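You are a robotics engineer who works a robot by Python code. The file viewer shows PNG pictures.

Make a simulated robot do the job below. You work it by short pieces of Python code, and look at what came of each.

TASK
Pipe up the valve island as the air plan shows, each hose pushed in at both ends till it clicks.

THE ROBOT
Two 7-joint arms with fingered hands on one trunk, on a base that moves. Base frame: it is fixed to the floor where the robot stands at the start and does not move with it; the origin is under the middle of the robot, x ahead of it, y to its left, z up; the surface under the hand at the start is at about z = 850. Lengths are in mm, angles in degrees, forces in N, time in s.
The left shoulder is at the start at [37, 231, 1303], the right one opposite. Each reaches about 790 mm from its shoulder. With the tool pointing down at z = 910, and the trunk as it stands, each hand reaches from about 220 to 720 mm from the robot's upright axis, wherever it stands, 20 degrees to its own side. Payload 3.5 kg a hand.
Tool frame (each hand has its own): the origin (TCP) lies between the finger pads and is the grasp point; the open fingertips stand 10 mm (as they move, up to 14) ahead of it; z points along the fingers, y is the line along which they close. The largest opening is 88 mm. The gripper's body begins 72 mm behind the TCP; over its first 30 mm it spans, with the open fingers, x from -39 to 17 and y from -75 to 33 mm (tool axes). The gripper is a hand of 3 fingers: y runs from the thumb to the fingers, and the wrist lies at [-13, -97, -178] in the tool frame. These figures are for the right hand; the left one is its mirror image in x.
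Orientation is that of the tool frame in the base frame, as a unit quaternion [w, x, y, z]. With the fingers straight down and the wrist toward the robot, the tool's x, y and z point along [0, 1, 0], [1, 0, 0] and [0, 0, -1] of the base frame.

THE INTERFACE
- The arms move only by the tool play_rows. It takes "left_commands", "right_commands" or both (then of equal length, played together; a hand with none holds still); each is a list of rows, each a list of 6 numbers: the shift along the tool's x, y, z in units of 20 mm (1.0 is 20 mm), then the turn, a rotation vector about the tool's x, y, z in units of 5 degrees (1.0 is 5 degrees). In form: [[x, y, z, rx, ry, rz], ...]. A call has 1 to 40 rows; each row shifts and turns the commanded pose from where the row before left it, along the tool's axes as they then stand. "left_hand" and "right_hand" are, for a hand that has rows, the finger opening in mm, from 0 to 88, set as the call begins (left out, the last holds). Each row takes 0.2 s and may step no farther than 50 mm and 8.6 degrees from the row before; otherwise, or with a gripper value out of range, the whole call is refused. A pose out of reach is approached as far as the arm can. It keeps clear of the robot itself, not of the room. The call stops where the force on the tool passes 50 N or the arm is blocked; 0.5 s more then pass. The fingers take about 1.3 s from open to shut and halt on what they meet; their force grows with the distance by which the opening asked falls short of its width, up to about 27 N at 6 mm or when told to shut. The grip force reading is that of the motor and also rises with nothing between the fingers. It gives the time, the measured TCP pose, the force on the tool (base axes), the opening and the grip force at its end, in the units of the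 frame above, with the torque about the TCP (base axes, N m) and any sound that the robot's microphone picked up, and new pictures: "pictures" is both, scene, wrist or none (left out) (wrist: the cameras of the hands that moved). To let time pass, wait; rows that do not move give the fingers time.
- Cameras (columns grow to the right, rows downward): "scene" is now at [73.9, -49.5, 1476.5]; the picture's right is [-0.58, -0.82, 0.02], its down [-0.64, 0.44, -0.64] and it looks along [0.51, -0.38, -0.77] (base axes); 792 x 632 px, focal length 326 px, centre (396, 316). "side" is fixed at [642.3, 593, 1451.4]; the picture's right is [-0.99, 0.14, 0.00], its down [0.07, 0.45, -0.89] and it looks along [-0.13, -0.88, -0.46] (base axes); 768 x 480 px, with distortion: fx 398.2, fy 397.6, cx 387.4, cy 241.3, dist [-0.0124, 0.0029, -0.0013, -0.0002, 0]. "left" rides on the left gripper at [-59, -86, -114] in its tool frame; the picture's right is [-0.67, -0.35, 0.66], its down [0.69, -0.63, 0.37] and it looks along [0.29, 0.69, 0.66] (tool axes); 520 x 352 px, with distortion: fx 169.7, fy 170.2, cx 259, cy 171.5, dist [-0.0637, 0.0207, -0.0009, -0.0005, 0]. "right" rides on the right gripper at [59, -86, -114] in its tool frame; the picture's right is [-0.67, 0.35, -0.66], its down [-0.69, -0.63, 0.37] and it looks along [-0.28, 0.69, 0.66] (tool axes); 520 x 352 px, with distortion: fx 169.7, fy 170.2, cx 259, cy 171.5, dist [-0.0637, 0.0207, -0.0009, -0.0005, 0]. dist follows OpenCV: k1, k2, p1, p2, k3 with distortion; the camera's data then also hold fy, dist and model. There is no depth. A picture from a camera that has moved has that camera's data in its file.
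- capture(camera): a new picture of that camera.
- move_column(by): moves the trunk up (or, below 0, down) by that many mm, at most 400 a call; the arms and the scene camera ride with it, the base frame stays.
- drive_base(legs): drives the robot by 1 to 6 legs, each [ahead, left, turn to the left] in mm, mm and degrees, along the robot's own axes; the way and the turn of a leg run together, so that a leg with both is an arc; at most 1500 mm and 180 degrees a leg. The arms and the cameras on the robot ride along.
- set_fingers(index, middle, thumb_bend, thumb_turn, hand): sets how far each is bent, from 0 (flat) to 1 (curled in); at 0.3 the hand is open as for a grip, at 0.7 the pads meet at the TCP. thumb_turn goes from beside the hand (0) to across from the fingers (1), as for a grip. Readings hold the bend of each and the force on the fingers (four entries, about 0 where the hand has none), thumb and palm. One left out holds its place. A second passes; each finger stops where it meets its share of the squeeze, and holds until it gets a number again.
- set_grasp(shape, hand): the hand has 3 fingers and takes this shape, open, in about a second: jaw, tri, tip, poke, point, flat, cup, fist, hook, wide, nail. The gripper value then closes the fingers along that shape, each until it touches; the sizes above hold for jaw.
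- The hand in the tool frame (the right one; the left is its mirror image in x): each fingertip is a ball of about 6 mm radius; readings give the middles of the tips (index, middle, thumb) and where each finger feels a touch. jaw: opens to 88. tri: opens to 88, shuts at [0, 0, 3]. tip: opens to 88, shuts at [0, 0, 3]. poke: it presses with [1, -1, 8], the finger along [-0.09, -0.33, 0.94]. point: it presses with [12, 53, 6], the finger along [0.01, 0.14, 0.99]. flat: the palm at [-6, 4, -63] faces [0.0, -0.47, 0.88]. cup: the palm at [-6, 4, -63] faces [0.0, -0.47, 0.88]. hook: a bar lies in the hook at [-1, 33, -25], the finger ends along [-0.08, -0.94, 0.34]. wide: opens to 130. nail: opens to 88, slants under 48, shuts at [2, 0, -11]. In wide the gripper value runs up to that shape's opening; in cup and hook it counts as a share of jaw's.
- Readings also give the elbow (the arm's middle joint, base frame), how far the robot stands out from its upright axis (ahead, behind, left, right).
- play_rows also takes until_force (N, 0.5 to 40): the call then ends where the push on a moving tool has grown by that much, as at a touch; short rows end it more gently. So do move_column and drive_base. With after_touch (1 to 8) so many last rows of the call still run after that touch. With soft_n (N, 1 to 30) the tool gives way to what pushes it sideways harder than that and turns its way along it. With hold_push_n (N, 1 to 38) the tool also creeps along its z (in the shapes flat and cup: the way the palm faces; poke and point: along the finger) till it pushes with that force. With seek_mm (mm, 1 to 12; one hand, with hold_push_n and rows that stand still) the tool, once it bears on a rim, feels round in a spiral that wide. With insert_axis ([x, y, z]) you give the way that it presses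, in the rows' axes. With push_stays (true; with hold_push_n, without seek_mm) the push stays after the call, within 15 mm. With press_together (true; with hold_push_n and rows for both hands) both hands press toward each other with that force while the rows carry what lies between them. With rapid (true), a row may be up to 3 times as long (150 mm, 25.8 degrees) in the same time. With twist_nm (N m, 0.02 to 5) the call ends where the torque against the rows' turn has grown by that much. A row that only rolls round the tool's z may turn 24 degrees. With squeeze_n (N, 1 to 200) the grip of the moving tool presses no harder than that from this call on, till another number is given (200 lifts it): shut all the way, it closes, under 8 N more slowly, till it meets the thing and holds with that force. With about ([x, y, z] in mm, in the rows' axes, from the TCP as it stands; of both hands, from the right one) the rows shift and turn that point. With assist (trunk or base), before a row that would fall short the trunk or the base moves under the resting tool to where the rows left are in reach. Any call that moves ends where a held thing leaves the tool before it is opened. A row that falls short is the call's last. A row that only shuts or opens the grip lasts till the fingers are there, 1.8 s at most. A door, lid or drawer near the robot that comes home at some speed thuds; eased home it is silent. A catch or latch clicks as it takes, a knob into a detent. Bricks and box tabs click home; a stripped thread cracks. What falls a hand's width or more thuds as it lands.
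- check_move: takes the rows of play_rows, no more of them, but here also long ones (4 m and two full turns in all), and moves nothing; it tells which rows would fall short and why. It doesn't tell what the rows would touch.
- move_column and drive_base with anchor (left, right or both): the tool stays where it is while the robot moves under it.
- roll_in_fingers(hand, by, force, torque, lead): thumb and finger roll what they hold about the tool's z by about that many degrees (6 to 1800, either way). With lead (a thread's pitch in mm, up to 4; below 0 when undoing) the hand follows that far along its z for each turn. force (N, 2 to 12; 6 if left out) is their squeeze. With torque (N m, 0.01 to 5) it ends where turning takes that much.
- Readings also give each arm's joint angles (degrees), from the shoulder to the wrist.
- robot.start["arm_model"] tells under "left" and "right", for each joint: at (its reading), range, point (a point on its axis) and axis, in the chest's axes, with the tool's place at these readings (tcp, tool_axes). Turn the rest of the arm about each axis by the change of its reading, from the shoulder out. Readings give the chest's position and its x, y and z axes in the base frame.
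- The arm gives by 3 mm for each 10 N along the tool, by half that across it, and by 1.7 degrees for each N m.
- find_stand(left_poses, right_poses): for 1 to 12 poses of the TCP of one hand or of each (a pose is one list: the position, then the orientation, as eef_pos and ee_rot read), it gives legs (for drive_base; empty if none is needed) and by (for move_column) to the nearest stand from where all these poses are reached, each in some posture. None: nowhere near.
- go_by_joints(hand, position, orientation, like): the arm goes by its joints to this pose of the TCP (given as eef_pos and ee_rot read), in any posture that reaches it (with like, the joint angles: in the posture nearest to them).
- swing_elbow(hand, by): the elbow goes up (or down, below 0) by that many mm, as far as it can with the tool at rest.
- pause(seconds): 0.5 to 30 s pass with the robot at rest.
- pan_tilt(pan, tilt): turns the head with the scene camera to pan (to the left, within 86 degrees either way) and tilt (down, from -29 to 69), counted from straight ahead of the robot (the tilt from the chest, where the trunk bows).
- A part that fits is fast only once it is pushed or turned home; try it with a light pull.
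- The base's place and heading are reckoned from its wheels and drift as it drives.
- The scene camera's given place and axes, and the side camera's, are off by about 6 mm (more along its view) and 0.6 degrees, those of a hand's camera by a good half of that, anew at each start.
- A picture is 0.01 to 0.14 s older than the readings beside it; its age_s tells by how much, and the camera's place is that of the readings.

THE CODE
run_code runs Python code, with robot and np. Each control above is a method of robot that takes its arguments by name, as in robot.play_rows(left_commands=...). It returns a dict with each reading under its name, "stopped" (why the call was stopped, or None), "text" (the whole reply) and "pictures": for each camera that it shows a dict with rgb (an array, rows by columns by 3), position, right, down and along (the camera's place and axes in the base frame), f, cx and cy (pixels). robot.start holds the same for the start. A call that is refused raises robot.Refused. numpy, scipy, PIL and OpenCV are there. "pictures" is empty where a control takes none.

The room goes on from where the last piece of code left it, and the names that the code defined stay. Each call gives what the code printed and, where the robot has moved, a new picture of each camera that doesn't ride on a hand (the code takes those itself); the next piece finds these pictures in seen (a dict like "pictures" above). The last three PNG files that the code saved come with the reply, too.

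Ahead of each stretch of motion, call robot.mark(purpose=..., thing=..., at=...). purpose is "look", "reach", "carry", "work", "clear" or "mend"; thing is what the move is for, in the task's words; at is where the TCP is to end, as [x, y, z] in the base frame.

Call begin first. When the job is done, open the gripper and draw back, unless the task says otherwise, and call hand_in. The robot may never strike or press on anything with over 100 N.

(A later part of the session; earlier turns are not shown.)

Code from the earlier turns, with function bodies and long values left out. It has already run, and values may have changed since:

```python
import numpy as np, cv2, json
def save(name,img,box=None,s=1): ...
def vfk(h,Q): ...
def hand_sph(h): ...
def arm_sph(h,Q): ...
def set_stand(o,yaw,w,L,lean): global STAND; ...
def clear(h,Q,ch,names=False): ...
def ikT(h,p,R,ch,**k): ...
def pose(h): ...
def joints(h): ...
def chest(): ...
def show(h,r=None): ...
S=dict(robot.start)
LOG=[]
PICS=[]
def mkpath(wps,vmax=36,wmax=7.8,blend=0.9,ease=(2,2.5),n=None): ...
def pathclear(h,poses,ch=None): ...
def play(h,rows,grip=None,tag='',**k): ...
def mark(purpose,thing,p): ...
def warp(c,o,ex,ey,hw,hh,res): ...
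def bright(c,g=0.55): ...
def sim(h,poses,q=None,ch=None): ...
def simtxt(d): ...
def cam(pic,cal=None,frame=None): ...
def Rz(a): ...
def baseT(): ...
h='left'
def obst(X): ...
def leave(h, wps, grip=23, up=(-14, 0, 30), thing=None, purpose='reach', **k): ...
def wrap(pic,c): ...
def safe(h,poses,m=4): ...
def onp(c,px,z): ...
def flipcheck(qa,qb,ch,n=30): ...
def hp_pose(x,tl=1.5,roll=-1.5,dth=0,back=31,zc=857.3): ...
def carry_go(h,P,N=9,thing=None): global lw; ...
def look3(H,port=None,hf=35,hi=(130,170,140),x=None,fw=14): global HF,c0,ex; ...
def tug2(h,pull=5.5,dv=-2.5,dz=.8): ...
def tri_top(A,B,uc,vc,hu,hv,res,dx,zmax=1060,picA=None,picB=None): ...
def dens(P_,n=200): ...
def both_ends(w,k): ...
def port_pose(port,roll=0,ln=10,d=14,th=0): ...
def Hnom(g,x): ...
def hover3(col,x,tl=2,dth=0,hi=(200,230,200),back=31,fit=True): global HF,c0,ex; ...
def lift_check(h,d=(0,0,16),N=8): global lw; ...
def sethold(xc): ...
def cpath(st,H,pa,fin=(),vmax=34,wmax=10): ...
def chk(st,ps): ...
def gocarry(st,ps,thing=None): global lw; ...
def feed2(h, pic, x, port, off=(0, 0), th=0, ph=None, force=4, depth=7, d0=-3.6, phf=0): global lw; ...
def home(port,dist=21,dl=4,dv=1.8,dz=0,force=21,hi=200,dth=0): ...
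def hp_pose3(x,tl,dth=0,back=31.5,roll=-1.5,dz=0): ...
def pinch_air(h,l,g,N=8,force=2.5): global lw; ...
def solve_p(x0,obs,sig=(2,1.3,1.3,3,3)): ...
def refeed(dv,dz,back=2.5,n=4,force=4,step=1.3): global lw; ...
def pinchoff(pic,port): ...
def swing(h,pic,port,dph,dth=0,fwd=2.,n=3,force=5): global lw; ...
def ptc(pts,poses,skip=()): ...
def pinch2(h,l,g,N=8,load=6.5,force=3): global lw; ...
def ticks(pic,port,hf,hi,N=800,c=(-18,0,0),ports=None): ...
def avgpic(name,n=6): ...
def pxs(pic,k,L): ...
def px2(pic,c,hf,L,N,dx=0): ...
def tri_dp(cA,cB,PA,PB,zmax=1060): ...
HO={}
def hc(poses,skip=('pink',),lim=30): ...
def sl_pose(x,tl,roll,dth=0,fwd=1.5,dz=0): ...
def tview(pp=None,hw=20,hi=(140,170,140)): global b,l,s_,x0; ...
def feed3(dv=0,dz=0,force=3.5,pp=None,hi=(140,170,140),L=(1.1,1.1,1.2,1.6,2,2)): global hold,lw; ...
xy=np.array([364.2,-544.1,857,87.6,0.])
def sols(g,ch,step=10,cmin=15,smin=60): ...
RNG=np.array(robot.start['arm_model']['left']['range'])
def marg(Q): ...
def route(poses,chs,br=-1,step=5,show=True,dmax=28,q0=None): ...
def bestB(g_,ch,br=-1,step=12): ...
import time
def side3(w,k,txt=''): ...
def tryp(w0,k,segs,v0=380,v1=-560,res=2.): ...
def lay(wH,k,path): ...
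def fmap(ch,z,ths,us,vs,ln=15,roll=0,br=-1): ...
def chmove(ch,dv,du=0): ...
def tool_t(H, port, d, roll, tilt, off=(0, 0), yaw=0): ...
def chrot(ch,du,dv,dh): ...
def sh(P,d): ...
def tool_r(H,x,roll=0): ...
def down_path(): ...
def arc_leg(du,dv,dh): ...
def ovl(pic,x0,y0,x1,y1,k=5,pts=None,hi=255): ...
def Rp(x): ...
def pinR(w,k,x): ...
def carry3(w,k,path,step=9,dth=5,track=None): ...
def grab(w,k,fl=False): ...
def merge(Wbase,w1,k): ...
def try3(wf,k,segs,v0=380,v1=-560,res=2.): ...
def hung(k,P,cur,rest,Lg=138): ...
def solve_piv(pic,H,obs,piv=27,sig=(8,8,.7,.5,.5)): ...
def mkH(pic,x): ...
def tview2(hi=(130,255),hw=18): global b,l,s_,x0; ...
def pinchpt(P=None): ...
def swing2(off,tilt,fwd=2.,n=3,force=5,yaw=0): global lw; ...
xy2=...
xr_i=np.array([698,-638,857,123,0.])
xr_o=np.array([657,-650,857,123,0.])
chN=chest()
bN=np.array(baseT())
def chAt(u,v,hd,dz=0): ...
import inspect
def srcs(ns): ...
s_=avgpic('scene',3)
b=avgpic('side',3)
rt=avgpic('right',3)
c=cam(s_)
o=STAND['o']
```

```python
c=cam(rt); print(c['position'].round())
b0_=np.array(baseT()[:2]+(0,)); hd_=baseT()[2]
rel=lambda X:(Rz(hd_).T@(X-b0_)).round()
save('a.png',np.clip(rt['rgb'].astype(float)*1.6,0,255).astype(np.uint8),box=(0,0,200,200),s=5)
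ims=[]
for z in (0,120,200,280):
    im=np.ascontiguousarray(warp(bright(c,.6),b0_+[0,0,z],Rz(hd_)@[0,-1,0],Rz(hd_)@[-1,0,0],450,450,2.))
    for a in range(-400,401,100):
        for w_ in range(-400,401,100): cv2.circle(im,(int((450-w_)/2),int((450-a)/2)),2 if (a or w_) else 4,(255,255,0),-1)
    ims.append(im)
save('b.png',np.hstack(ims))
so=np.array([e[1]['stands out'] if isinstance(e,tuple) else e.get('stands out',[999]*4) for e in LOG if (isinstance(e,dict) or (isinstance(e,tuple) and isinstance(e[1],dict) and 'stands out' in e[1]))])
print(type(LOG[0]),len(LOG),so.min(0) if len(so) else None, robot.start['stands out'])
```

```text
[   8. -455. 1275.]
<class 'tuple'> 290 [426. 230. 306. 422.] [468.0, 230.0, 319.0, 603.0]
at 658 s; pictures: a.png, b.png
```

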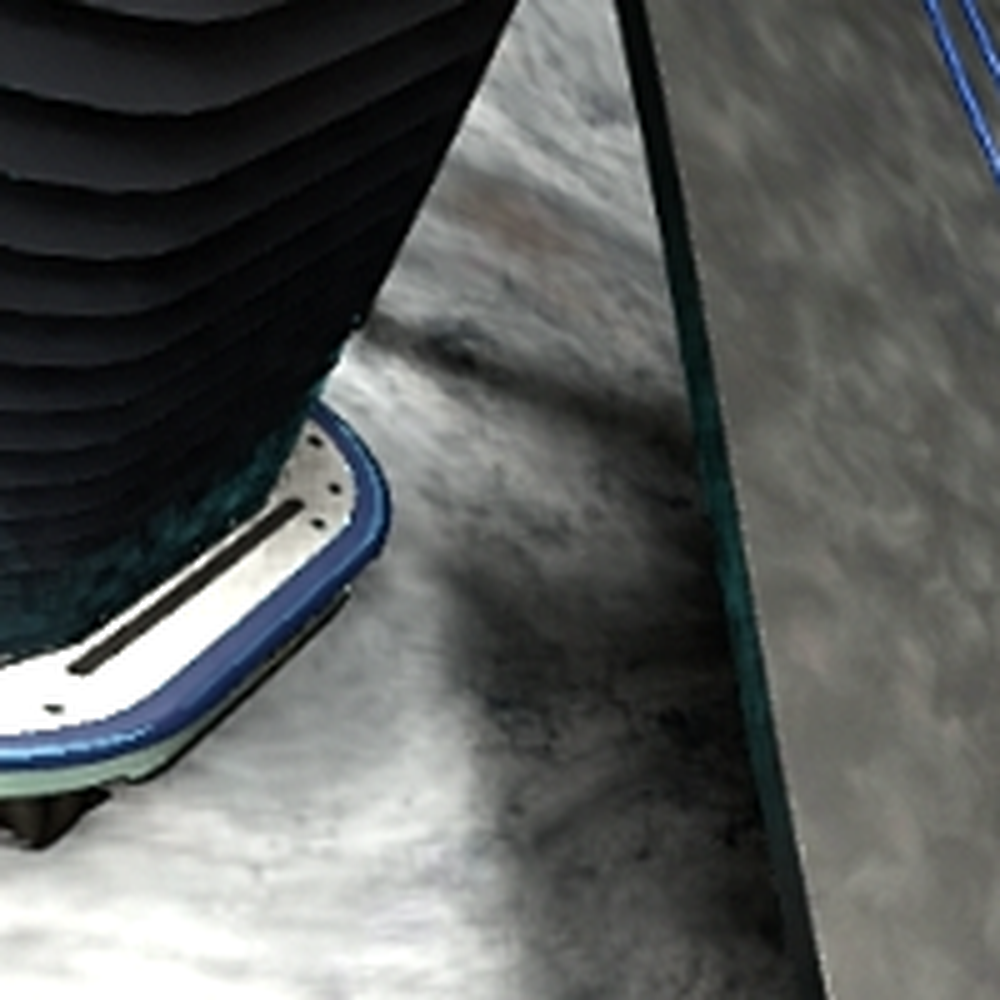

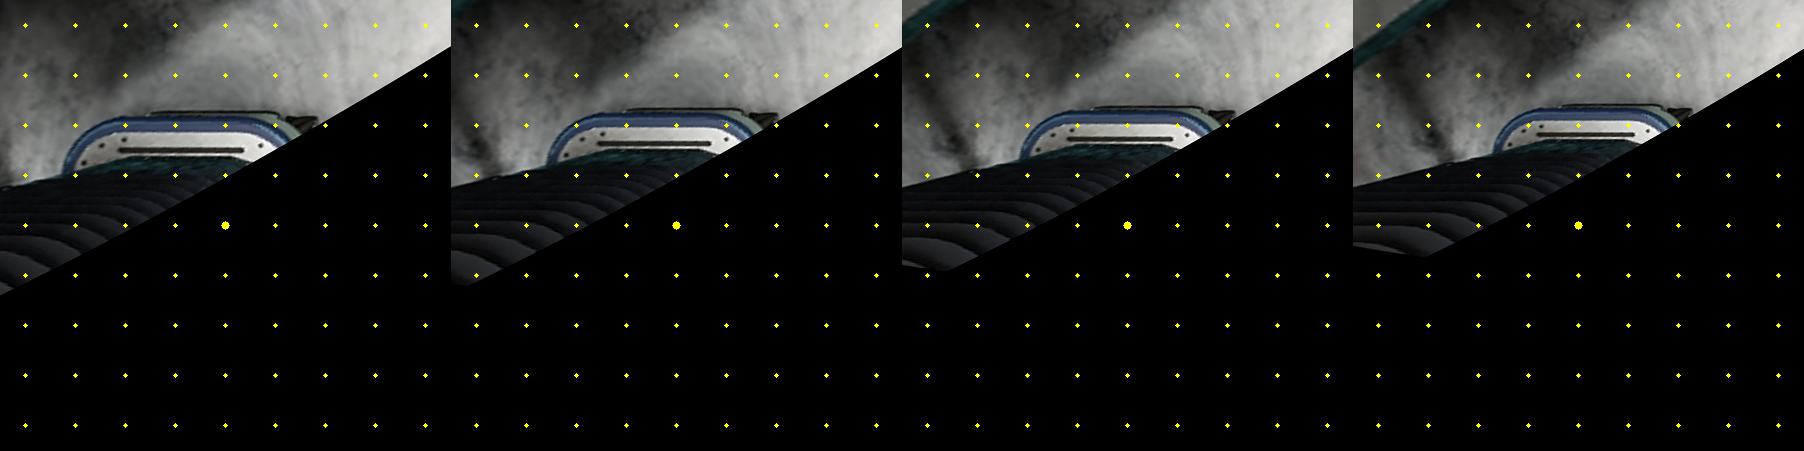

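```python
gR=hp_pose(xr_i,2,roll=.5,dth=6); hovR=(gR[0]+[0,0,22],gR[1])
import itertools
def scanR(g,us,vs,hds,dzs):
    out=[]
    for u,v,hd,dz in itertools.product(us,vs,hds,dzs):
        ch=chAt(u,v,hd,dz); Q=ikT(h,g[0],g[1],ch,q1s=np.arange(-63,168,8.))
        if not len(Q): continue
        Q=Q[Q[:,5]<0]
        if not len(Q): continue
        a,b_,s=clear(h,Q,ch); sc=np.minimum.reduce([marg(Q),np.abs(Q[:,5])-5,a,(s-40)*.5,Q[:,3]-15]); ok=Q[sc>15]
        if len(ok): i=np.argmin(np.where(sc>15,Q[:,2],999)); out.append((u,v,hd,dz,len(ok),int(sc.max()),Q[i].round().astype(int).tolist(),int(ok[:,2].max())))
    return out
t0_=time.time(); o_=scanR(hovR,(0,60),(-950,-1050,-1150),(-30,-45,-60,-75),(0,-80))
for e in o_: print(e)
print(time.time()-t0_)
print({k:round(float(v),1) for k,v in obst(gR[0]+gR[1]@[13,-97,-178]).items()}, pathclear(h,[gR]),pathclear(h,[hovR]))
```

```text
(0, -950, -75, -80, 2, 17, [25, 47, 125, 90, -8, -92, 6], 129)
(0, -1050, -60, -80, 3, 16, [33, 48, 115, 79, -11, -87, 2], 126)
(60, -950, -60, 0, 2, 16, [49, 29, 123, 101, -15, -74, -13], 130)
(60, -950, -60, -80, 7, 20, [33, 26, 102, 108, 2, -105, 17], 129)
(60, -950, -75, -80, 3, 20, [17, 35, 121, 104, 10, -108, 16], 131)
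(60, -1050, -45, -80, 7, 19, [33, 27, 89, 96, 6, -103, 20], 126)
(60, -1050, -60, 0, 1, 17, [33, 38, 126, 88, -6, -79, -11], 126)
(60, -1050, -60, -80, 6, 23, [17, 36, 107, 95, 15, -106, 19], 130)
(60, -1050, -75, -80, 2, 16, [-7, 36, 123, 88, 27, -106, 24], 130)
(60, -1150, -45, 0, 1, 15, [49, 48, 129, 72, -25, -63, -27], 129)
(60, -1150, -45, -80, 6, 20, [25, 41, 96, 80, 11, -97, 14], 127)
(60, -1150, -60, -80, 2, 19, [9, 49, 120, 75, 12, -96, 6], 127)
(60, -1150, -75, -80, 1, 15, [-23, 92, -130, 64, -58, -52, -48], -129)
0.27235865592956543
{'table': 189.1, 'plate': 302.4, 'island': 412.3, 'sol': 427.9, 'low': 332.4, 'wall': 266.5, 'sbase': 184.5, 'plan': 79.1, 'ssup': 80.6} ((22, 'table', 6), (22, 'table', 6)) ((20, 'plan', 0), (20, 'plan', 0))
at 658 s; pictures: none, as the robot has not moved
```

```python
print(np.round(RNG).tolist() if not isinstance(RNG,dict) else RNG)
sp_=arm_sph(h,np.array([joints(h)])); print(type(sp_),[np.shape(a) for a in sp_]); print(np.round(sp_[1]).tolist()); print(np.round(hand_sph(h)).tolist())
def armclr(Q,ch):
    X,r_=arm_sph(h,Q)[:2]; X=X@ch[1].T+ch[0]; D=obst(X); return {k:(D[k]-r_) for k in D}
```

```text
[[-66.0, 170.0], [-23.0, 147.0], [-147.0, 147.0], [2.0, 144.0], [-164.0, 164.0], [-164.0, 164.0], [-172.0, 172.0]]
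<class 'tuple'> [(1, 20, 3), (20,)]
[60.0, 55.0, 52.0, 55.0, 50.0, 47.0, 43.0, 42.0, 46.0, 48.0, 38.0, 33.0, 27.0, 20.0, 18.0, 15.0, 17.0, 11.0, 25.0, 13.0]
[[13.0, -97.0, -178.0, 48.0], [13.0, -75.0, -149.0, 38.0], [13.0, -53.0, -120.0, 33.0], [11.0, -30.0, -88.0, 27.0], [8.0, -5.0, -65.0, 20.0], [3.0, 22.0, -50.0, 18.0], [3.0, 25.0, -27.0, 15.0], [3.0, -38.0, -60.0, 17.0], [-0.0, -28.0, -30.0, 11.0], [-62.0, -93.0, -121.0, 25.0], [-30.0, -80.0, -125.0, 13.0]]
at 658 s; pictures: none, as the robot has not moved
```

```python
def scan2(g,us,vs,hds,dzs,thr=30):
    out=[]
    for u,v,hd,dz in itertools.product(us,vs,hds,dzs):
        if np.hypot(238-u,min(0,v+905))<245: continue
        ch=chAt(u,v,hd,dz); Q=ikT(h,g[0],g[1],ch,q1s=np.arange(-63,168,4.))
        if not len(Q): continue
        Q=Q[Q[:,5]<0]
        if not len(Q): continue
        A=armclr(Q,ch); a=np.min([A[k][:,:8].min(1) for k in A],0); s=clear(h,Q,ch)[2]
        sc=np.minimum.reduce([marg(Q)*2,np.abs(Q[:,5])*2-10,a,(s-40),Q[:,3]*2-30]); i=sc.argmax(); ok=Q[sc>thr]
        out.append((int(sc[i]),u,v,hd,dz,len(ok),Q[i].round().astype(int).tolist(),(int(ok[:,2].min()),int(ok[:,2].max())) if len(ok) else None,int(a[i])))
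    return sorted(out,key=lambda e:-e[0])
o_=scan2(hovR,(60,100,140,180),(-1050,-1100,-1150,-1200),(-15,-30,-45,-60),(0,))
for e in o_[:14]: print(e)
print()
o_=scan2(hovR,(60,100,140,180),(-1050,-1100,-1150,-1200),(-15,-30,-45,-60),(-80,-160))
for e in o_[:20]: print(e)
```

```text
(55, 180, -1150, -30, 0, 11, [57, 22, 118, 99, -8, -78, -31], (89, 129), 55)
(55, 180, -1200, -30, 0, 11, [53, 30, 119, 90, -8, -78, -32], (90, 131), 56)
(53, 180, -1150, -45, 0, 9, [29, 27, 118, 99, 13, -94, -11], (102, 131), 53)
(52, 140, -1150, -45, 0, 8, [37, 34, 121, 91, 1, -85, -18], (101, 128), 52)
(50, 140, -1200, -45, 0, 7, [29, 40, 122, 80, 3, -83, -17], (105, 130), 50)
(50, 180, -1200, -45, 0, 7, [21, 33, 118, 88, 16, -92, -9], (106, 129), 50)
(48, 140, -1150, -30, 0, 9, [61, 26, 119, 90, -17, -69, -32], (92, 127), 48)
(48, 140, -1200, -30, 0, 9, [57, 34, 121, 81, -18, -69, -33], (93, 129), 48)
(46, 100, -1150, -45, 0, 7, [41, 39, 122, 82, -9, -76, -20], (105, 130), 46)
(46, 180, -1200, -15, 0, 10, [65, 17, 112, 85, -19, -67, -31], (80, 127), 46)
(45, 180, -1150, -15, 0, 10, [69, 8, 113, 93, -20, -66, -31], (82, 128), 45)
(44, 100, -1200, -45, 0, 5, [33, 45, 124, 71, -7, -75, -19], (109, 128), 44)
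(40, 60, -1100, -45, 0, 6, [53, 39, 124, 81, -22, -66, -24], (106, 128), 40)
(40, 100, -1150, -30, 0, 7, [61, 28, 117, 80, -24, -64, -26], (97, 127), 40)

(68, 140, -1150, -45, -160, 21, [57, 50, 112, 100, -14, -100, -22], (105, 118), 68)
(68, 180, -1150, -30, -160, 17, [69, 30, 102, 109, -16, -100, -23], (91, 124), 68)
(68, 180, -1200, -30, -160, 18, [65, 39, 103, 99, -14, -100, -23], (94, 124), 68)
(67, 180, -1150, -45, -160, 24, [53, 49, 113, 108, -6, -109, -22], (107, 117), 75)
(65, 140, -1200, -45, -160, 23, [45, 56, 114, 90, -7, -103, -16], (109, 121), 66)
(63, 180, -1150, -30, -80, 15, [65, 26, 112, 106, -13, -88, -30], (89, 131), 63)
(63, 180, -1200, -30, -80, 14, [61, 35, 113, 97, -13, -88, -30], (91, 129), 63)
(61, 100, -1150, -45, -160, 18, [61, 53, 111, 92, -22, -91, -22], (102, 120), 61)
(61, 180, -1150, -45, -80, 16, [37, 36, 116, 105, 9, -107, -12], (108, 131), 65)
(61, 180, -1200, -45, -160, 27, [41, 54, 116, 97, 1, -112, -16], (102, 120), 65)
(60, 140, -1150, -30, -160, 16, [73, 32, 103, 100, -24, -91, -23], (88, 126), 60)
(60, 140, -1200, -30, -160, 16, [69, 40, 104, 91, -22, -91, -23], (90, 126), 60)
(59, 100, -1200, -45, -160, 21, [57, 62, 116, 81, -25, -87, -24], (104, 123), 59)
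(59, 140, -1150, -45, -80, 13, [41, 39, 115, 98, 0, -99, -13], (104, 131), 59)
(58, 180, -1200, -15, -160, 14, [77, 21, 98, 95, -25, -89, -21], (78, 128), 58)
(57, 140, -1200, -45, -80, 12, [33, 45, 117, 87, 3, -97, -12], (102, 131), 57)
(57, 180, -1150, -15, -160, 14, [77, 12, 95, 103, -24, -92, -17], (78, 130), 57)
(57, 180, -1150, -60, -160, 34, [89, 92, 118, 98, -45, -69, -67], (-120, 131), 58)
(57, 180, -1200, -45, -80, 12, [29, 42, 118, 95, 12, -105, -10], (110, 131), 62)
(55, 100, -1150, -45, -80, 14, [49, 45, 117, 89, -13, -87, -20], (97, 131), 55)
at 658 s; pictures: none, as the robot has not moved
```

```python
print(type(PICS),len(PICS))
def floorv(p_):
    im=np.ascontiguousarray(warp(bright(cam(p_),.8),[0,-900,0],[0,-1,0],[-1,0,0],1200,800,4.))
    for u in range(-600,701,200):
        for v in range(-2000,201,200): cv2.circle(im,(int((300-v)/4),int((800-u)/4)),2,(255,255,0),-1)
    for u,v in ((0,26),(-60,-950),(150,-1170)): cv2.circle(im,(int((300-v)/4),int((800-u)/4)),72,(255,0,0),1)
    return im
p0_=wrap(robot.start['pictures']['scene'],'scene') 
save('a.png',np.vstack([np.hstack([floorv(s_),floorv(b)]),np.hstack([floorv(rt),floorv(p0_)])]))
```

```text
<class 'list'> 634
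at 658 s; pictures: a.png
```

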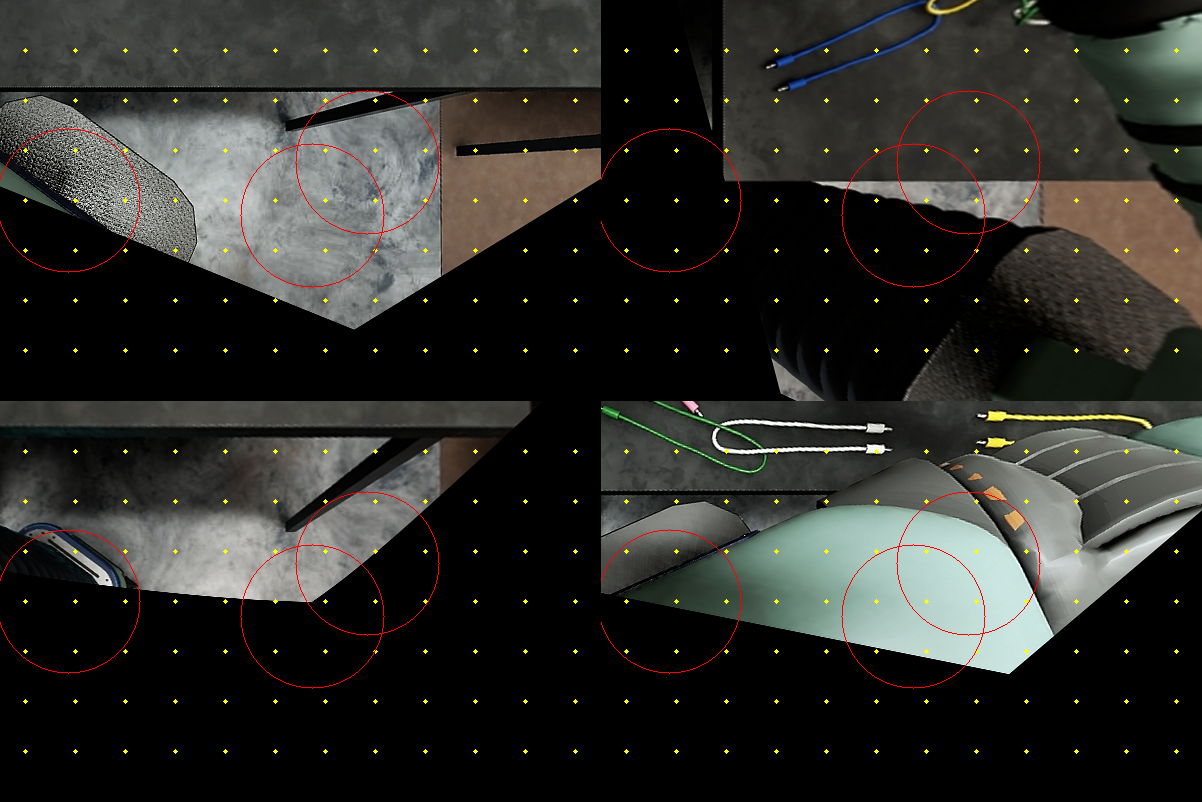

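```python
SR=(150,-1170,bN[2]); chR=chAt(*SR)
def bestq(g,ch,step=3):
    Q=ikT(h,g[0],g[1],ch,q1s=np.arange(-63,168,step*1.)); Q=Q[Q[:,5]<0]
    A=armclr(Q,ch); a=np.min([A[k][:,:8].min(1) for k in A],0); s=clear(h,Q,ch)[2]
    sc=np.minimum.reduce([marg(Q)*2,np.abs(Q[:,5])*2-10,a,(s-40),Q[:,3]*2-30])
    for q,a_,s_2,c_ in zip(Q,a,s,sc):
        if c_>25: print(q.round().astype(int).tolist(),round(a_),round(s_2),round(c_))
    return Q[sc.argmax()]
qH=bestq(hovR,chR)
preR=(gR[0]+[25,-110,105],gR[1])
pb=mkpath([hovR,(gR[0]+[6,-18,50],gR[1]),preR],vmax=20,wmax=8)
d=sim(h,pb,q=qH,ch=chR); print(simtxt(d)); qP=d['Q'][-1]; A=armclr(d['Q'],chR); print(np.min([A[k][:,:8].min(1) for k in A],0).round(),np.min([A[k][:,8:].min(1) for k in ('plan','ssup','wall')],0).round())
st=pose(h); trav=(np.array([590,55,1200.]),st[1])
rows,poses,ok=leave(h,[trav],up=(-10,0,22)); d=sim(h,poses); print(len(rows),simtxt(d),safe(h,poses)); qT=d['Q'][-1]
for u,v in [(-60*t,26-976*t) for t in np.linspace(0,1,12)]+[(45,-1060),(150,-1170)]:
    a,b_,s=clear(h,qT[None],chAt(u,v,bN[2])); print(round(v),int(a[0]),b_[0],end='; ')
Q,a,b_,s,P_=flipcheck(qT,qP,chR,16); print()
for q,a_,bb_,s_2,p_ in zip(Q,a,b_,s,P_): print(q.round().astype(int).tolist(),round(a_),bb_,round(s_2),p_.round().astype(int).tolist())
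```

```text
[21, 23, 92, 90, 18, -92, 10] 28 169 28
[24, 24, 95, 90, 15, -91, 6] 32 169 32
[27, 24, 98, 90, 13, -90, 2] 36 169 36
[30, 25, 101, 90, 10, -89, -1] 39 171 39
[33, 25, 104, 90, 7, -88, -5] 42 174 42
[36, 26, 107, 90, 5, -86, -9] 45 179 45
[39, 27, 110, 90, 2, -85, -13] 48 185 48
[42, 28, 113, 90, -1, -83, -17] 50 193 50
[45, 30, 116, 90, -4, -81, -21] 52 201 52
[48, 31, 119, 90, -6, -79, -26] 53 208 53
[51, 33, 122, 90, -9, -77, -30] 54 216 51
[54, 35, 125, 90, -12, -74, -35] 55 223 45
[57, 37, 128, 89, -15, -71, -39] 54 230 39
[60, 40, 131, 89, -18, -69, -44] 54 237 33
[63, 43, 134, 89, -20, -65, -49] 52 244 27
err 0.000 arm 23(row 0) hand 12 self 192 limit 28 q4min 90 q6min 79 dq 2 end [66, 20, 108, 109, -18, -84, -19]
[ 55.  60.  70.  81.  95. 109. 124. 139. 148. 152.] [19. 15. 13. 16. 25. 37. 51. 66. 76. 79.]
8 rows;  | err 0.000 arm 95(row 0) hand 27 self 300 limit 14 q4min 76 q6min 85 dq 4 end [58, 90, -32, 91, 149, -96, -15] (27, 'island', 3)
  clear (27, 'island', 3) wrist 80.9 
9 err 0.000 arm 95(row 0) hand 27 self 300 limit 14 q4min 76 q6min 85 dq 4 end [58, 90, -32, 91, 149, -96, -15] True
26 239 149.86366095843067; -63 228 154.3079603950655; -151 231 158.8098050568182; -240 234 117.89355535901416; -329 236 97.61389441079113; -418 204 96.0948714740102; -506 176 96.2368771929796; -595 162 98.03365142214223; -684 164 101.40859498488855; -773 164 109.57708077370506; -861 165 133.04803561010843; -950 177 195.07571347592193; -1060 142 202.98740460940382; -1170 121 97.98740460940382; 
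[58, 90, -32, 91, 149, -96, -15] 121 97.98740460940382 306 [742, -1141, 1200]
[58, 86, -22, 92, 138, -96, -15] 135 115.42785438377018 302 [760, -1165, 1239]
[59, 81, -13, 94, 127, -95, -15] 149 125.63199913790856 298 [777, -1182, 1287]
[59, 76, -4, 95, 116, -94, -16] 154 116.0850499221118 294 [792, -1186, 1340]
[60, 71, 6, 96, 105, -93, -16] 160 105.48657961443928 289 [806, -1175, 1394]
[60, 67, 15, 97, 93, -92, -16] 168 94.59456367215671 284 [818, -1148, 1443]
[61, 62, 24, 98, 82, -92, -16] 177 82.59137212528049 278 [830, -1104, 1480]
[61, 57, 34, 99, 71, -91, -17] 188 69.04051671981608 271 [843, -1048, 1500]
[62, 53, 43, 101, 60, -90, -17] 193 54.29552557526597 265 [856, -982, 1499]
[62, 48, 52, 102, 49, -89, -17] 191 39.76882382155088 257 [868, -915, 1473]
[63, 43, 62, 103, 38, -88, -18] 188 27.97638071259314 248 [876, -852, 1422]
[63, 39, 71, 104, 26, -88, -18] 185 22.318331854314465 239 [876, -800, 1348]
[64, 34, 80, 105, 15, -87, -18] 184 26.61138190576662 229 [866, -765, 1258]
[64, 29, 90, 106, 4, -86, -19] 149 44.44432916482208 217 [841, -748, 1158]
[65, 24, 99, 107, -7, -85, -19] 120 78.47189618538584 205 [800, -752, 1058]
[66, 20, 108, 109, -18, -84, -19] 108 78.97379409934783 192 [742, -773, 966]
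at 658 s; pictures: none, as the robot has not moved
```

```python
travR=(trav[0]+[SR[0]-bN[0],SR[1]-bN[1],0],trav[1])
def elb(Q,ch): return vfk(h,np.atleast_2d(Q))[2][:,3]@ch[1].T+ch[0]
for pp_ in ([25,-110,105],[0,-250,180]):
    pr=(gR[0]+pp_,gR[1]); ps=mkpath([travR,pr],vmax=36,wmax=8); d=sim(h,ps,q=qT,ch=chR); print(len(ps),simtxt(d),elb(d['Q'][-1],chR).round())
    Q=ikT(h,pr[0],pr[1],chR,q1s=np.arange(-63,168,8.)); Q=Q[Q[:,5]<0]; Q=Q[np.argsort(Q[:,2])]; a,b_,s=clear(h,Q,chR)
    for q,a_,s_2,e in zip(Q,a,s,elb(Q,chR)): print('  ',q.round().astype(int).tolist(),round(a_),round(s_2),e.round().astype(int).tolist())
print(elb(qH,chR).round(),elb(qT,chR).round())
```

```text
20 err 0.109 arm 76(row 19) hand 54 self 252 limit 0 q4min 92 q6min 2 dq 12 end [-54, 147, -34, 105, 164, 14, 32] [[ 564. -924. 1382.]]
   [113, 131, -142, 107, 65, -66, 108] 52 307 [431, -731, 1282]
   [105, 128, -138, 107, 65, -62, 111] 58 308 [439, -736, 1299]
   [97, 126, -133, 107, 65, -59, 113] 63 309 [446, -741, 1312]
   [89, 124, -127, 108, 65, -57, 114] 66 309 [452, -746, 1321]
   [81, 123, -121, 108, 65, -55, 115] 67 309 [457, -750, 1329]
   [73, 122, -114, 108, 65, -53, 117] 69 309 [462, -755, 1336]
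   [65, 122, -108, 109, 65, -51, 118] 70 309 [466, -759, 1341]
   [57, 121, -101, 109, 65, -50, 119] 71 309 [469, -763, 1346]
   [49, 121, -94, 109, 65, -48, 120] 72 309 [473, -767, 1351]
   [41, 121, -88, 109, 65, -47, 121] 73 308 [476, -771, 1355]
   [33, 121, -81, 109, 65, -45, 122] 74 307 [480, -775, 1359]
   [25, 122, -74, 109, 65, -44, 123] 75 306 [483, -780, 1363]
   [17, 122, -67, 108, 65, -42, 124] 76 305 [487, -786, 1368]
   [9, 123, -61, 108, 65, -40, 126] 77 304 [491, -792, 1372]
   [1, 124, -55, 108, 64, -38, 127] 79 302 [496, -800, 1376]
   [-7, 126, -49, 107, 63, -36, 129] 81 299 [501, -809, 1381]
   [-15, 128, -44, 107, 62, -33, 132] 83 296 [508, -820, 1386]
   [-23, 130, -39, 107, 59, -29, 137] 85 291 [516, -835, 1391]
   [-31, 134, -36, 106, 54, -24, 143] 88 283 [526, -855, 1396]
   [-39, 139, -33, 106, 45, -19, 156] 92 271 [539, -882, 1398]
   [-47, 78, 33, 105, 69, -82, 105] 32 316 [413, -707, 1216]
   [-39, 70, 33, 106, 68, -90, 101] 20 309 [403, -709, 1174]
   [-55, 84, 34, 105, 70, -75, 108] 41 319 [423, -711, 1250]
   [-31, 62, 36, 106, 66, -99, 96] 14 295 [397, -721, 1127]
   [-23, 53, 39, 107, 63, -107, 91] 14 276 [396, -744, 1079]
   [-15, 45, 44, 107, 59, -114, 84] 20 253 [402, -777, 1037]
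   [-7, 38, 49, 107, 53, -119, 76] 33 231 [413, -817, 1005]
   [1, 31, 55, 108, 46, -122, 67] 58 205 [429, -859, 983]
   [9, 26, 61, 108, 38, -122, 56] 65 182 [447, -902, 971]
   [17, 22, 67, 108, 30, -120, 45] 69 161 [467, -943, 970]
   [25, 19, 74, 109, 21, -117, 34] 84 143 [489, -981, 976]
   [33, 17, 81, 109, 12, -112, 23] 90 135 [510, -1015, 990]
   [41, 16, 88, 109, 4, -106, 12] 95 139 [531, -1044, 1011]
   [49, 16, 94, 109, -4, -100, 2] 100 154 [551, -1069, 1037]
   [57, 17, 101, 109, -11, -93, -8] 104 177 [570, -1088, 1069]
   [65, 20, 108, 109, -18, -85, -19] 108 191 [588, -1102, 1105]
   [73, 23, 114, 108, -24, -77, -29] 111 204 [603, -1108, 1146]
   [81, 27, 121, 108, -30, -68, -40] 113 214 [616, -1107, 1191]
   [89, 33, 127, 108, -34, -58, -51] 114 221 [624, -1096, 1238]
   [97, 40, 133, 107, -38, -48, -64] 114 224 [627, -1076, 1284]
   [105, 47, 138, 107, -38, -38, -79] 112 231 [623, -1046, 1328]
   [161, 93, 138, 104, 54, -33, 137] 83 303 [518, -820, 1392]
   [113, 56, 142, 107, -33, -28, -99] 109 242 [613, -1007, 1363]
   [153, 90, 142, 104, 50, -30, 143] 86 299 [528, -836, 1398]
20 err 0.000 arm 124(row 0) hand 101 self 252 limit 7 q4min 92 q6min 27 dq 16 end [-2, 135, -30, 125, 87, -61, 137] [[ 486. -839. 1426.]]
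   [129, 126, -140, 126, 84, -104, 134] 124 280 [466, -746, 1282]
   [121, 124, -133, 127, 84, -100, 134] 134 280 [468, -749, 1296]
   [113, 123, -127, 127, 84, -98, 135] 141 280 [470, -752, 1307]
   [105, 122, -120, 127, 85, -96, 135] 147 280 [472, -754, 1316]
   [97, 121, -113, 128, 85, -94, 135] 152 280 [473, -757, 1323]
   [89, 120, -105, 128, 85, -92, 135] 157 280 [474, -759, 1330]
   [81, 120, -98, 128, 86, -90, 136] 161 280 [475, -762, 1336]
   [73, 120, -91, 128, 86, -89, 136] 165 280 [476, -765, 1342]
   [65, 120, -83, 128, 86, -87, 136] 170 280 [477, -768, 1348]
   [57, 120, -76, 128, 87, -86, 136] 174 280 [477, -771, 1354]
   [49, 121, -69, 128, 87, -84, 136] 179 280 [478, -774, 1360]
   [41, 122, -61, 127, 87, -82, 136] 184 280 [479, -779, 1366]
   [33, 123, -54, 127, 87, -80, 136] 188 280 [480, -784, 1374]
   [25, 124, -48, 127, 87, -77, 136] 194 279 [481, -791, 1382]
   [17, 126, -41, 126, 87, -74, 136] 201 279 [482, -800, 1392]
   [9, 129, -36, 126, 87, -69, 137] 207 278 [483, -812, 1405]
   [1, 133, -31, 125, 87, -63, 137] 212 276 [485, -831, 1421]
   [-7, 139, -28, 125, 86, -55, 137] 217 271 [488, -859, 1439]
   [-15, 72, 26, 124, 95, -139, 138] 40 280 [469, -747, 1148]
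   [-23, 81, 27, 124, 93, -126, 137] 62 280 [470, -736, 1198]
   [-7, 61, 28, 125, 100, -158, 142] 35 280 [470, -773, 1092]
   [-31, 88, 30, 124, 92, -116, 137] 86 280 [471, -735, 1235]
   [-39, 92, 34, 123, 91, -110, 136] 106 280 [472, -737, 1261]
   [-47, 95, 40, 123, 90, -105, 136] 121 280 [473, -741, 1280]
   [-55, 98, 46, 122, 90, -101, 136] 132 280 [474, -744, 1295]
   [33, 11, 54, 127, 26, -150, 62] 143 103 [496, -1051, 985]
   [41, 6, 61, 127, 8, -136, 43] 189 92 [502, -1096, 1002]
   [49, 2, 69, 128, -5, -125, 28] 229 98 [508, -1135, 1026]
   [57, -1, 76, 128, -14, -114, 17] 234 117 [514, -1166, 1054]
   [65, -2, 83, 128, -22, -105, 7] 233 139 [519, -1192, 1085]
   [73, -3, 91, 128, -29, -95, -2] 232 150 [525, -1211, 1120]
   [81, -2, 98, 128, -35, -86, -10] 231 159 [529, -1226, 1157]
   [89, 0, 105, 128, -40, -77, -18] 231 164 [534, -1234, 1197]
   [97, 2, 113, 128, -44, -67, -26] 230 166 [538, -1236, 1240]
   [105, 6, 120, 127, -48, -57, -35] 230 164 [542, -1230, 1285]
   [113, 12, 127, 127, -50, -45, -45] 229 165 [544, -1214, 1333]
   [121, 19, 133, 127, -50, -34, -59] 229 172 [545, -1187, 1381]
   [129, 28, 140, 126, -40, -22, -81] 229 186 [544, -1145, 1425]
[[ 576. -998. 1058.]] [[ 581. -844. 1281.]]
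at 658 s; pictures: none, as the robot has not moved
```

```python
def rot_z(P_,a): return (P_[0],Rz(a)@P_[1])
mid=(gR[0]+[20,-230,190],Rz(-45)@gR[1])
ps=mkpath([travR,mid,preR,(gR[0]+[6,-18,50],gR[1]),hovR],vmax=36,wmax=8); print(len(ps))
Q=ikT(h,travR[0],travR[1],chR,q1s=np.arange(-63,168,6.)); Q=Q[Q[:,5]<0]; Q=Q[np.argsort(Q[:,2])]; Q=Q[Q[:,2]>-40]; a,b_,s=clear(h,Q,chR)
for q,a_,s_2,e in zip(Q,a,s,elb(Q,chR)):
    d=sim(h,ps,q=q,ch=chR); A=armclr(d['Q'],chR)
    print(q.round().astype(int).tolist(),round(a_),round(s_2),e.round().astype(int).tolist(),'->',simtxt(d),int(np.min([A[k][:,:8].min() for k in A])))
```

```text
24
[63, 93, -40, 92, 151, -93, -18] 122 306 [577, -841, 1295] -> err 0.311 arm 16(row 21) hand 20 self 252 limit 0 q4min 87 q6min 1 dq 14 end [-66, 125, -13, 87, 164, 16, 11] 37
[57, 90, -30, 91, 149, -97, -14] 121 306 [582, -844, 1279] -> err 0.311 arm 16(row 21) hand 20 self 251 limit 0 q4min 87 q6min 0 dq 12 end [-66, 125, -13, 87, 164, 16, 11] 37
[51, 84, -18, 91, 147, -105, -8] 120 306 [590, -852, 1253] -> err 0.000 arm -35(row 23) hand 13 self 277 limit 18 q4min 88 q6min 67 dq 22 end [-38, 57, 33, 88, 56, -68, 75] -35
[123, 13, 115, 92, -33, -143, -80] 130 163 [521, -1208, 1389] -> err 0.000 arm 23(row 23) hand 13 self 163 limit 16 q4min 89 q6min 68 dq 5 end [60, 40, 131, 89, -18, -68, -44] 53
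[129, 16, 123, 92, -49, -129, -90] 131 163 [513, -1192, 1419] -> err 0.000 arm 21(row 23) hand 13 self 163 limit 8 q4min 88 q6min 59 dq 5 end [68, 48, 139, 89, -25, -60, -58] 48
[135, 21, 131, 92, -64, -116, -96] 132 157 [507, -1168, 1448] -> err 0.000 arm 17(row 23) hand 13 self 157 limit 1 q4min 88 q6min 49 dq 6 end [75, 55, 145, 88, -30, -51, -70] 42
[141, 28, 139, 92, -79, -103, -99] 133 158 [502, -1135, 1475] -> err 0.110 arm 6(row 23) hand 9 self 158 limit 0 q4min 88 q6min 39 dq 6 end [80, 62, 147, 88, -33, -45, -81] 32
at 658 s; pictures: none, as the robot has not moved
```

```python
rng=np.random.default_rng(0)
dS=np.array([SR[0]-bN[0],SR[1]-bN[1],0]); st=pose(h); th_now=np.degrees(np.arctan2(st[1][1,0],st[1][0,0])); thR=np.degrees(np.arctan2(gR[1][1,0],gR[1][0,0])); print(th_now,thR)
starts=[]
for u,v,z,th in itertools.product((520,600),(65,200,330),(1110,1200),(-11,30,70,110)):
    tp_=(np.array([u,v,z*1.]),Rz(th-th_now)@st[1]); ps=mkpath([st,(st[0]+[-10,0,22],st[1]),(st[0]+[-30,5,55],st[1]),tp_],vmax=36,wmax=8); d=sim(h,ps)
    if d['Q'][:,5].max()<-25 and marg(d['Q']).min()>8: starts.append(((u,v,z,th),len(ps),d['Q'][-1]))
ends=[]
for u,v,z,th in itertools.product((600,680,750),(-1100,-950,-800),(1160,1260),(50,90,thR)):
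    tp_=(np.array([u,v,z*1.]),Rz(th-thR)@gR[1]); ps=mkpath([hovR,(gR[0]+[6,-18,50],gR[1]),preR,tp_],vmax=36,wmax=8)
    for q0_ in ([33,25,104,90,7,-88,-5],[48,31,119,90,-6,-79,-26]):
        d=sim(h,ps,q=np.array(q0_,float),ch=chR)
        if d['Q'][:,5].max()<-25 and marg(d['Q']).min()>8: ends.append(((u,v,z,th,q0_[2]),len(ps),d['Q'][-1]))
print(len(starts),len(ends))
res=[]
for s1 in starts:
    for e1 in ends:
        Q=np.linspace(s1[2],e1[2],14); F=vfk(h,Q); P_=(F[0] if F[0].ndim==2 else F[1])@chN[1].T+chN[0]
        L_=np.linalg.norm(np.diff(P_,axis=0),axis=1).sum(); dev=np.linalg.norm(P_-np.linspace(P_[0],P_[-1],14),axis=1).max()
        res.append((L_/36+s1[1]+e1[1],round(L_),round(dev),round(P_[:,2].min()),round(P_[:,2].max()),s1[0],e1[0],s1[2].round().astype(int).tolist(),e1[2].round().astype(int).tolist()))
res.sort(key=lambda e:e[0])
for e in [e for e in res if e[2]<170][:14]: print(e)
```

```text
-9.62900451917682 128.9825398374078
15 56
at 658 s; pictures: none, as the robot has not moved
```

```python
for e in sorted(res,key=lambda e:e[2])[:8]: print(e)
print()
for e in res[:6]: print(e)
print([s1[0] for s1 in starts])
```

```text
(np.float64(43.475936908095576), 593, 253, 1200, 1457, (600, 65, 1200, -11), (750, -1100, 1260, np.float64(128.9825398374078), 104), [58, 90, -31, 88, 151, -99, -17], [93, -6, 60, 102, -50, -123, 40])
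(np.float64(44.300591734566126), 623, 262, 1200, 1479, (600, 65, 1200, -11), (750, -1100, 1260, 90, 104), [58, 90, -31, 88, 151, -99, -17], [95, -2, 64, 110, -23, -134, 7])
(np.float64(41.79928456890153), 641, 266, 1110, 1426, (600, 65, 1110, -11), (750, -1100, 1260, np.float64(128.9825398374078), 104), [43, 89, -30, 93, 143, -85, -28], [93, -6, 60, 102, -50, -123, 40])
(np.float64(44.65015002717521), 635, 266, 1200, 1464, (600, 65, 1200, -11), (680, -1100, 1260, np.float64(128.9825398374078), 104), [58, 90, -31, 88, 151, -99, -17], [93, -14, 54, 116, -54, -128, 35])
(np.float64(56.77434462712456), 676, 268, 1200, 1484, (600, 200, 1200, 110), (680, -1100, 1260, 90, 104), [13, 134, -12, 113, 116, -81, 104], [97, -10, 60, 124, -27, -141, 4])
(np.float64(56.714538402046045), 674, 271, 1200, 1473, (600, 200, 1200, 110), (680, -1100, 1260, np.float64(128.9825398374078), 104), [13, 134, -12, 113, 116, -81, 104], [93, -14, 54, 116, -54, -128, 35])
(np.float64(42.59166188345462), 633, 274, 1160, 1418, (600, 65, 1200, -11), (750, -1100, 1160, np.float64(128.9825398374078), 104), [58, 90, -31, 88, 151, -99, -17], [81, -14, 63, 111, -48, -113, 38])
(np.float64(43.069230652393344), 686, 274, 1200, 1484, (600, 65, 1200, -11), (750, -950, 1260, np.float64(128.9825398374078), 104), [58, 90, -31, 88, 151, -99, -17], [88, 14, 62, 109, -38, -126, 20])

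(np.float64(40.50758327100102), 774, 311, 1110, 1418, (600, 65, 1110, -11), (750, -950, 1160, np.float64(128.9825398374078), 104), [43, 89, -30, 93, 143, -85, -28], [77, 6, 69, 118, -33, -118, 17])
(np.float64(40.52407669476038), 667, 283, 1110, 1384, (600, 65, 1110, -11), (750, -1100, 1160, np.float64(128.9825398374078), 104), [43, 89, -30, 93, 143, -85, -28], [81, -14, 63, 111, -48, -113, 38])
(np.float64(41.111037353642445), 688, 287, 1110, 1402, (600, 65, 1110, -11), (750, -1100, 1160, 90, 104), [43, 89, -30, 93, 143, -85, -28], [82, -10, 67, 120, -18, -125, 2])
(np.float64(41.186324830111566), 871, 332, 1110, 1442, (600, 65, 1110, -11), (750, -800, 1160, np.float64(128.9825398374078), 104), [43, 89, -30, 93, 143, -85, -28], [71, 30, 78, 110, -18, -121, 5])
(np.float64(41.4566494681585), 808, 322, 1110, 1444, (600, 65, 1110, -11), (750, -950, 1160, 90, 104), [43, 89, -30, 93, 143, -85, -28], [82, 12, 78, 120, -4, -137, -12])
(np.float64(41.68438307964868), 745, 290, 1110, 1461, (600, 65, 1110, -11), (750, -950, 1260, np.float64(128.9825398374078), 104), [43, 89, -30, 93, 143, -85, -28], [88, 14, 62, 109, -38, -126, 20])
[(520, 65, 1110, -11), (520, 65, 1110, 30), (520, 65, 1200, -11), (520, 65, 1200, 30), (520, 65, 1200, 70), (600, 65, 1110, -11), (600, 65, 1110, 30), (600, 65, 1110, 70), (600, 65, 1110, 110), (600, 65, 1200, -11), (600, 65, 1200, 30), (600, 65, 1200, 70), (600, 65, 1200, 110), (600, 200, 1110, 110), (600, 200, 1200, 110)]
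at 658 s; pictures: none, as the robot has not moved
```

```python
starts=[]
for u,v,z,th in itertools.product((400,480,560),(200,330,460,560),(1060,1150),(-11,30,70,110)):
    tp_=(np.array([u,v,z*1.]),Rz(th-th_now)@st[1]); ps=mkpath([st,(st[0]+[-10,0,22],st[1]),(st[0]+[-30,5,55],st[1]),tp_],vmax=36,wmax=8); d=sim(h,ps)
    if d['Q'][:,5].max()<-25 and marg(d['Q']).min()>6: starts.append(((u,v,z,th),len(ps),d['Q'][-1]))
for s1 in starts: print(s1[0],s1[1],s1[2].round().astype(int).tolist())
res=[]
for s1 in starts:
    for e1 in ends:
        Q=np.linspace(s1[2],e1[2],14); F=vfk(h,Q); P_=(F[0] if F[0].ndim==2 else F[1])@chN[1].T+chN[0]
        L_=np.linalg.norm(np.diff(P_,axis=0),axis=1).sum(); dev=np.linalg.norm(P_-np.linspace(P_[0],P_[-1],14),axis=1).max()
        res.append((round(L_/36+s1[1]+e1[1]),round(L_),round(dev),round(P_[:,2].min()),round(P_[:,2].max()),s1[0],tuple(int(a) for a in e1[0]),s1[2].round().astype(int).tolist(),e1[2].round().astype(int).tolist()))
for e in sorted(res,key=lambda e:e[2])[:8]: print(e)
```

```text
(560, 200, 1060, 110) 19 [16, 117, -26, 130, 90, -85, 128]
(61, 841, 319, 1060, 1478, (560, 200, 1060, 110), (680, -1100, 1260, 90, 104), [16, 117, -26, 130, 90, -85, 128], [97, -10, 60, 124, -27, -141, 4])
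(61, 844, 320, 1060, 1480, (560, 200, 1060, 110), (750, -1100, 1260, 90, 104), [16, 117, -26, 130, 90, -85, 128], [95, -2, 64, 110, -23, -134, 7])
(61, 843, 323, 1060, 1472, (560, 200, 1060, 110), (680, -1100, 1260, 128, 104), [16, 117, -26, 130, 90, -85, 128], [93, -14, 54, 116, -54, -128, 35])
(60, 850, 330, 1060, 1437, (560, 200, 1060, 110), (750, -1100, 1160, 90, 104), [16, 117, -26, 130, 90, -85, 128], [82, -10, 67, 120, -18, -125, 2])
(62, 863, 330, 1060, 1479, (560, 200, 1060, 110), (750, -1100, 1260, 128, 104), [16, 117, -26, 130, 90, -85, 128], [93, -6, 60, 102, -50, -123, 40])
(61, 883, 342, 1060, 1443, (560, 200, 1060, 110), (750, -1100, 1160, 128, 104), [16, 117, -26, 130, 90, -85, 128], [81, -14, 63, 111, -48, -113, 38])
(64, 924, 346, 1060, 1496, (560, 200, 1060, 110), (750, -1100, 1260, 50, 104), [16, 117, -26, 130, 90, -85, 128], [105, 5, 79, 107, -1, -154, -17])
(60, 914, 347, 1060, 1507, (560, 200, 1060, 110), (680, -950, 1260, 128, 104), [16, 117, -26, 130, 90, -85, 128], [88, 11, 57, 123, -39, -133, 13])
at 658 s; pictures: none, as the robot has not moved
```

```python
def jline(qa,qb,ch,n=14):
    Q=np.linspace(qa,qb,n); F=vfk(h,Q); P_=(F[0] if F[0].ndim==2 else F[1])@ch[1].T+ch[0]
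    return Q,P_,np.linalg.norm(np.diff(P_,axis=0),axis=1).sum(),np.linalg.norm(P_-np.linspace(P_[0],P_[-1],n),axis=1).max()
def fkT(q,ch):
    F=vfk(h,np.atleast_2d(q)); p_,R_=(F[0],F[1]) if F[0].ndim==2 else (F[1],F[0]); return ch[1]@p_[0]+ch[0],ch[1]@R_[0]
from scipy.optimize import minimize
def midq(qa,qb,ch,w=1.0):
    def f(m):
        a=jline(qa,m,ch,8); b_=jline(m,qb,ch,8)
        return a[2]+b_[2]+w*(np.linalg.norm(m-qa)+np.linalg.norm(qb-m))+20*max(0,15-marg(m[None])[0])+5*max(0,min(a[1][0,2],b_[1][-1,2])-min(a[1][:,2].min(),b_[1][:,2].min()))
    return minimize(f,(qa+qb)/2,method='Powell',options=dict(maxiter=12)).x
up1=(st[0]+[-50,3,80],st[1]); rows,poses,ok=leave(h,[up1],up=(-10,0,22)); qU=sim(h,poses)['Q'][-1]; print(qU.round())
for e1 in ends:
    if e1[0][2]==1160 and e1[0][0] in(680,750) and e1[0][1]==-1100 and e1[0][4]==104 and e1[0][3]>60:
        m_=midq(qU,e1[2],chN,3); A_=jline(qU,m_,chN); B_=jline(m_,e1[2],chN); Q=np.vstack([A_[0],B_[0]]); a,b_,s=clear(h,Q,chN)
        print(e1[0],e1[2].round().tolist(),'mid',m_.round().tolist(),A_[1][-1].round(),'L',round(A_[2]),round(B_[2]),'dev',round(A_[3]),round(B_[3]),'clear',round(a.min()),round(np.min(b_)),'self',round(s.min()),'elbow zmin',elb(Q,chN)[:,2].min().round())
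        print('   drive',[(int(c_[0][0]),int(c_[1][0])) for c_ in [clear(h,e1[2][None],chAt(u,v,bN[2])) for u,v in [(-60*t,26-976*t) for t in np.linspace(0,1,10)]+[(45,-1060),(150,-1170)]]])
```

```text
6 rows;  | err 0.000 arm 94(row 0) hand 26 self 300 limit 21 q4min 76 q6min 85 dq 4 end [44, 88, -30, 91, 143, -85, -28] (27, 'island', 3)
[ 44.  88. -30.  91. 143. -85. -28.]
(750, -1100, 1160, 90, 104) [82.0, -10.0, 67.0, 120.0, -18.0, -125.0, 2.0] mid [45.0, 26.0, 26.0, 107.0, 71.0, -148.0, -4.0] [ 675.   75. 1139.] L 184 153 dev 69 61 clear 151 42 self 147 elbow zmin 1057.0
   drive [(254, 97), (184, 103), (132, 108), (142, 93), (152, 63), (159, 63), (174, 57), (182, 55), (212, 67), (260, 150), (301, 219), (223, 114)]
(750, -1100, 1160, np.float64(128.9825398374078), 104) [81.0, -14.0, 63.0, 111.0, -48.0, -113.0, 38.0] mid [48.0, 33.0, 19.0, 101.0, 70.0, -148.0, 7.0] [ 689.   80. 1154.] L 161 156 dev 53 61 clear 166 36 self 138 elbow zmin 1083.0
   drive [(244, 105), (179, 109), (143, 115), (140, 83), (153, 63), (158, 61), (172, 56), (186, 56), (223, 62), (286, 138), (315, 225), (211, 120)]
at 658 s; pictures: none, as the robot has not moved
```

```python
tvR=(np.array([735,-1100,1180.]),gR[1]); ps=mkpath([hovR,(gR[0]+[6,-18,50],gR[1]),preR,tvR],vmax=36,wmax=8); qE=sim(h,ps,q=np.array([36,26,107,90,5,-86,-9.]),ch=chR)['Q'][-1]; print(qE.round())
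mark('clear','yellow hose',up1[0]); r=play(h,rows,grip=20,rapid=True); show(h,r)
qU=joints(h); chU=chest(); m_=midq(qU,qE,chU,3); A_=jline(qU,m_,chU); B_=jline(m_,qE,chU); Q=np.vstack([A_[0],B_[0]]); a,b_,s=clear(h,Q,chU)
print('mid',m_.round().tolist(),A_[1][-1].round(),B_[1][-1].round(),'dev',round(A_[3]),round(B_[3]),'clear',round(a.min()),round(np.min(b_)),'self',round(s.min()))
print(np.vstack([A_[1],B_[1]])[::2].round().tolist())
```

```text
[  86.  -16.   65.  113.  -53. -112.   34.]
left T [ 603.6   67.  1112.1] q [ 44.  88. -30.  92. 143. -85. -27.] elbow [ 421.  360. 1249.] F [-0.   0.5 -0.3] w 20.3 gf 0.1 t 661.7
   {"left joints allow a turn about the tool's z of": [40.0, -140.0]}
left T [ 603.6   67.  1112.1] q [ 44.  88. -30.  92. 143. -85. -27.] elbow [ 421.  360. 1249.] F [-0.   0.5 -0.3] w 20.3 gf 0.1 t 661.7
   {"left joints allow a turn about the tool's z of": [40.0, -140.0]}
mid [49.0, 31.0, 19.0, 102.0, 67.0, -148.0, 6.0] [ 683.   74. 1164.] [ 581.   97. 1182.] dev 55 65 clear 170 48 self 136
[[604.0, 70.0, 1113.0], [611.0, 47.0, 1114.0], [627.0, 30.0, 1123.0], [646.0, 19.0, 1138.0], [665.0, 20.0, 1156.0], [679.0, 34.0, 1168.0], [685.0, 59.0, 1169.0], [683.0, 74.0, 1164.0], [687.0, 74.0, 1197.0], [684.0, 79.0, 1218.0], [675.0, 87.0, 1224.0], [658.0, 93.0, 1218.0], [633.0, 96.0, 1205.0], [600.0, 97.0, 1189.0]]
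at 662 s; pictures: scene, side
```

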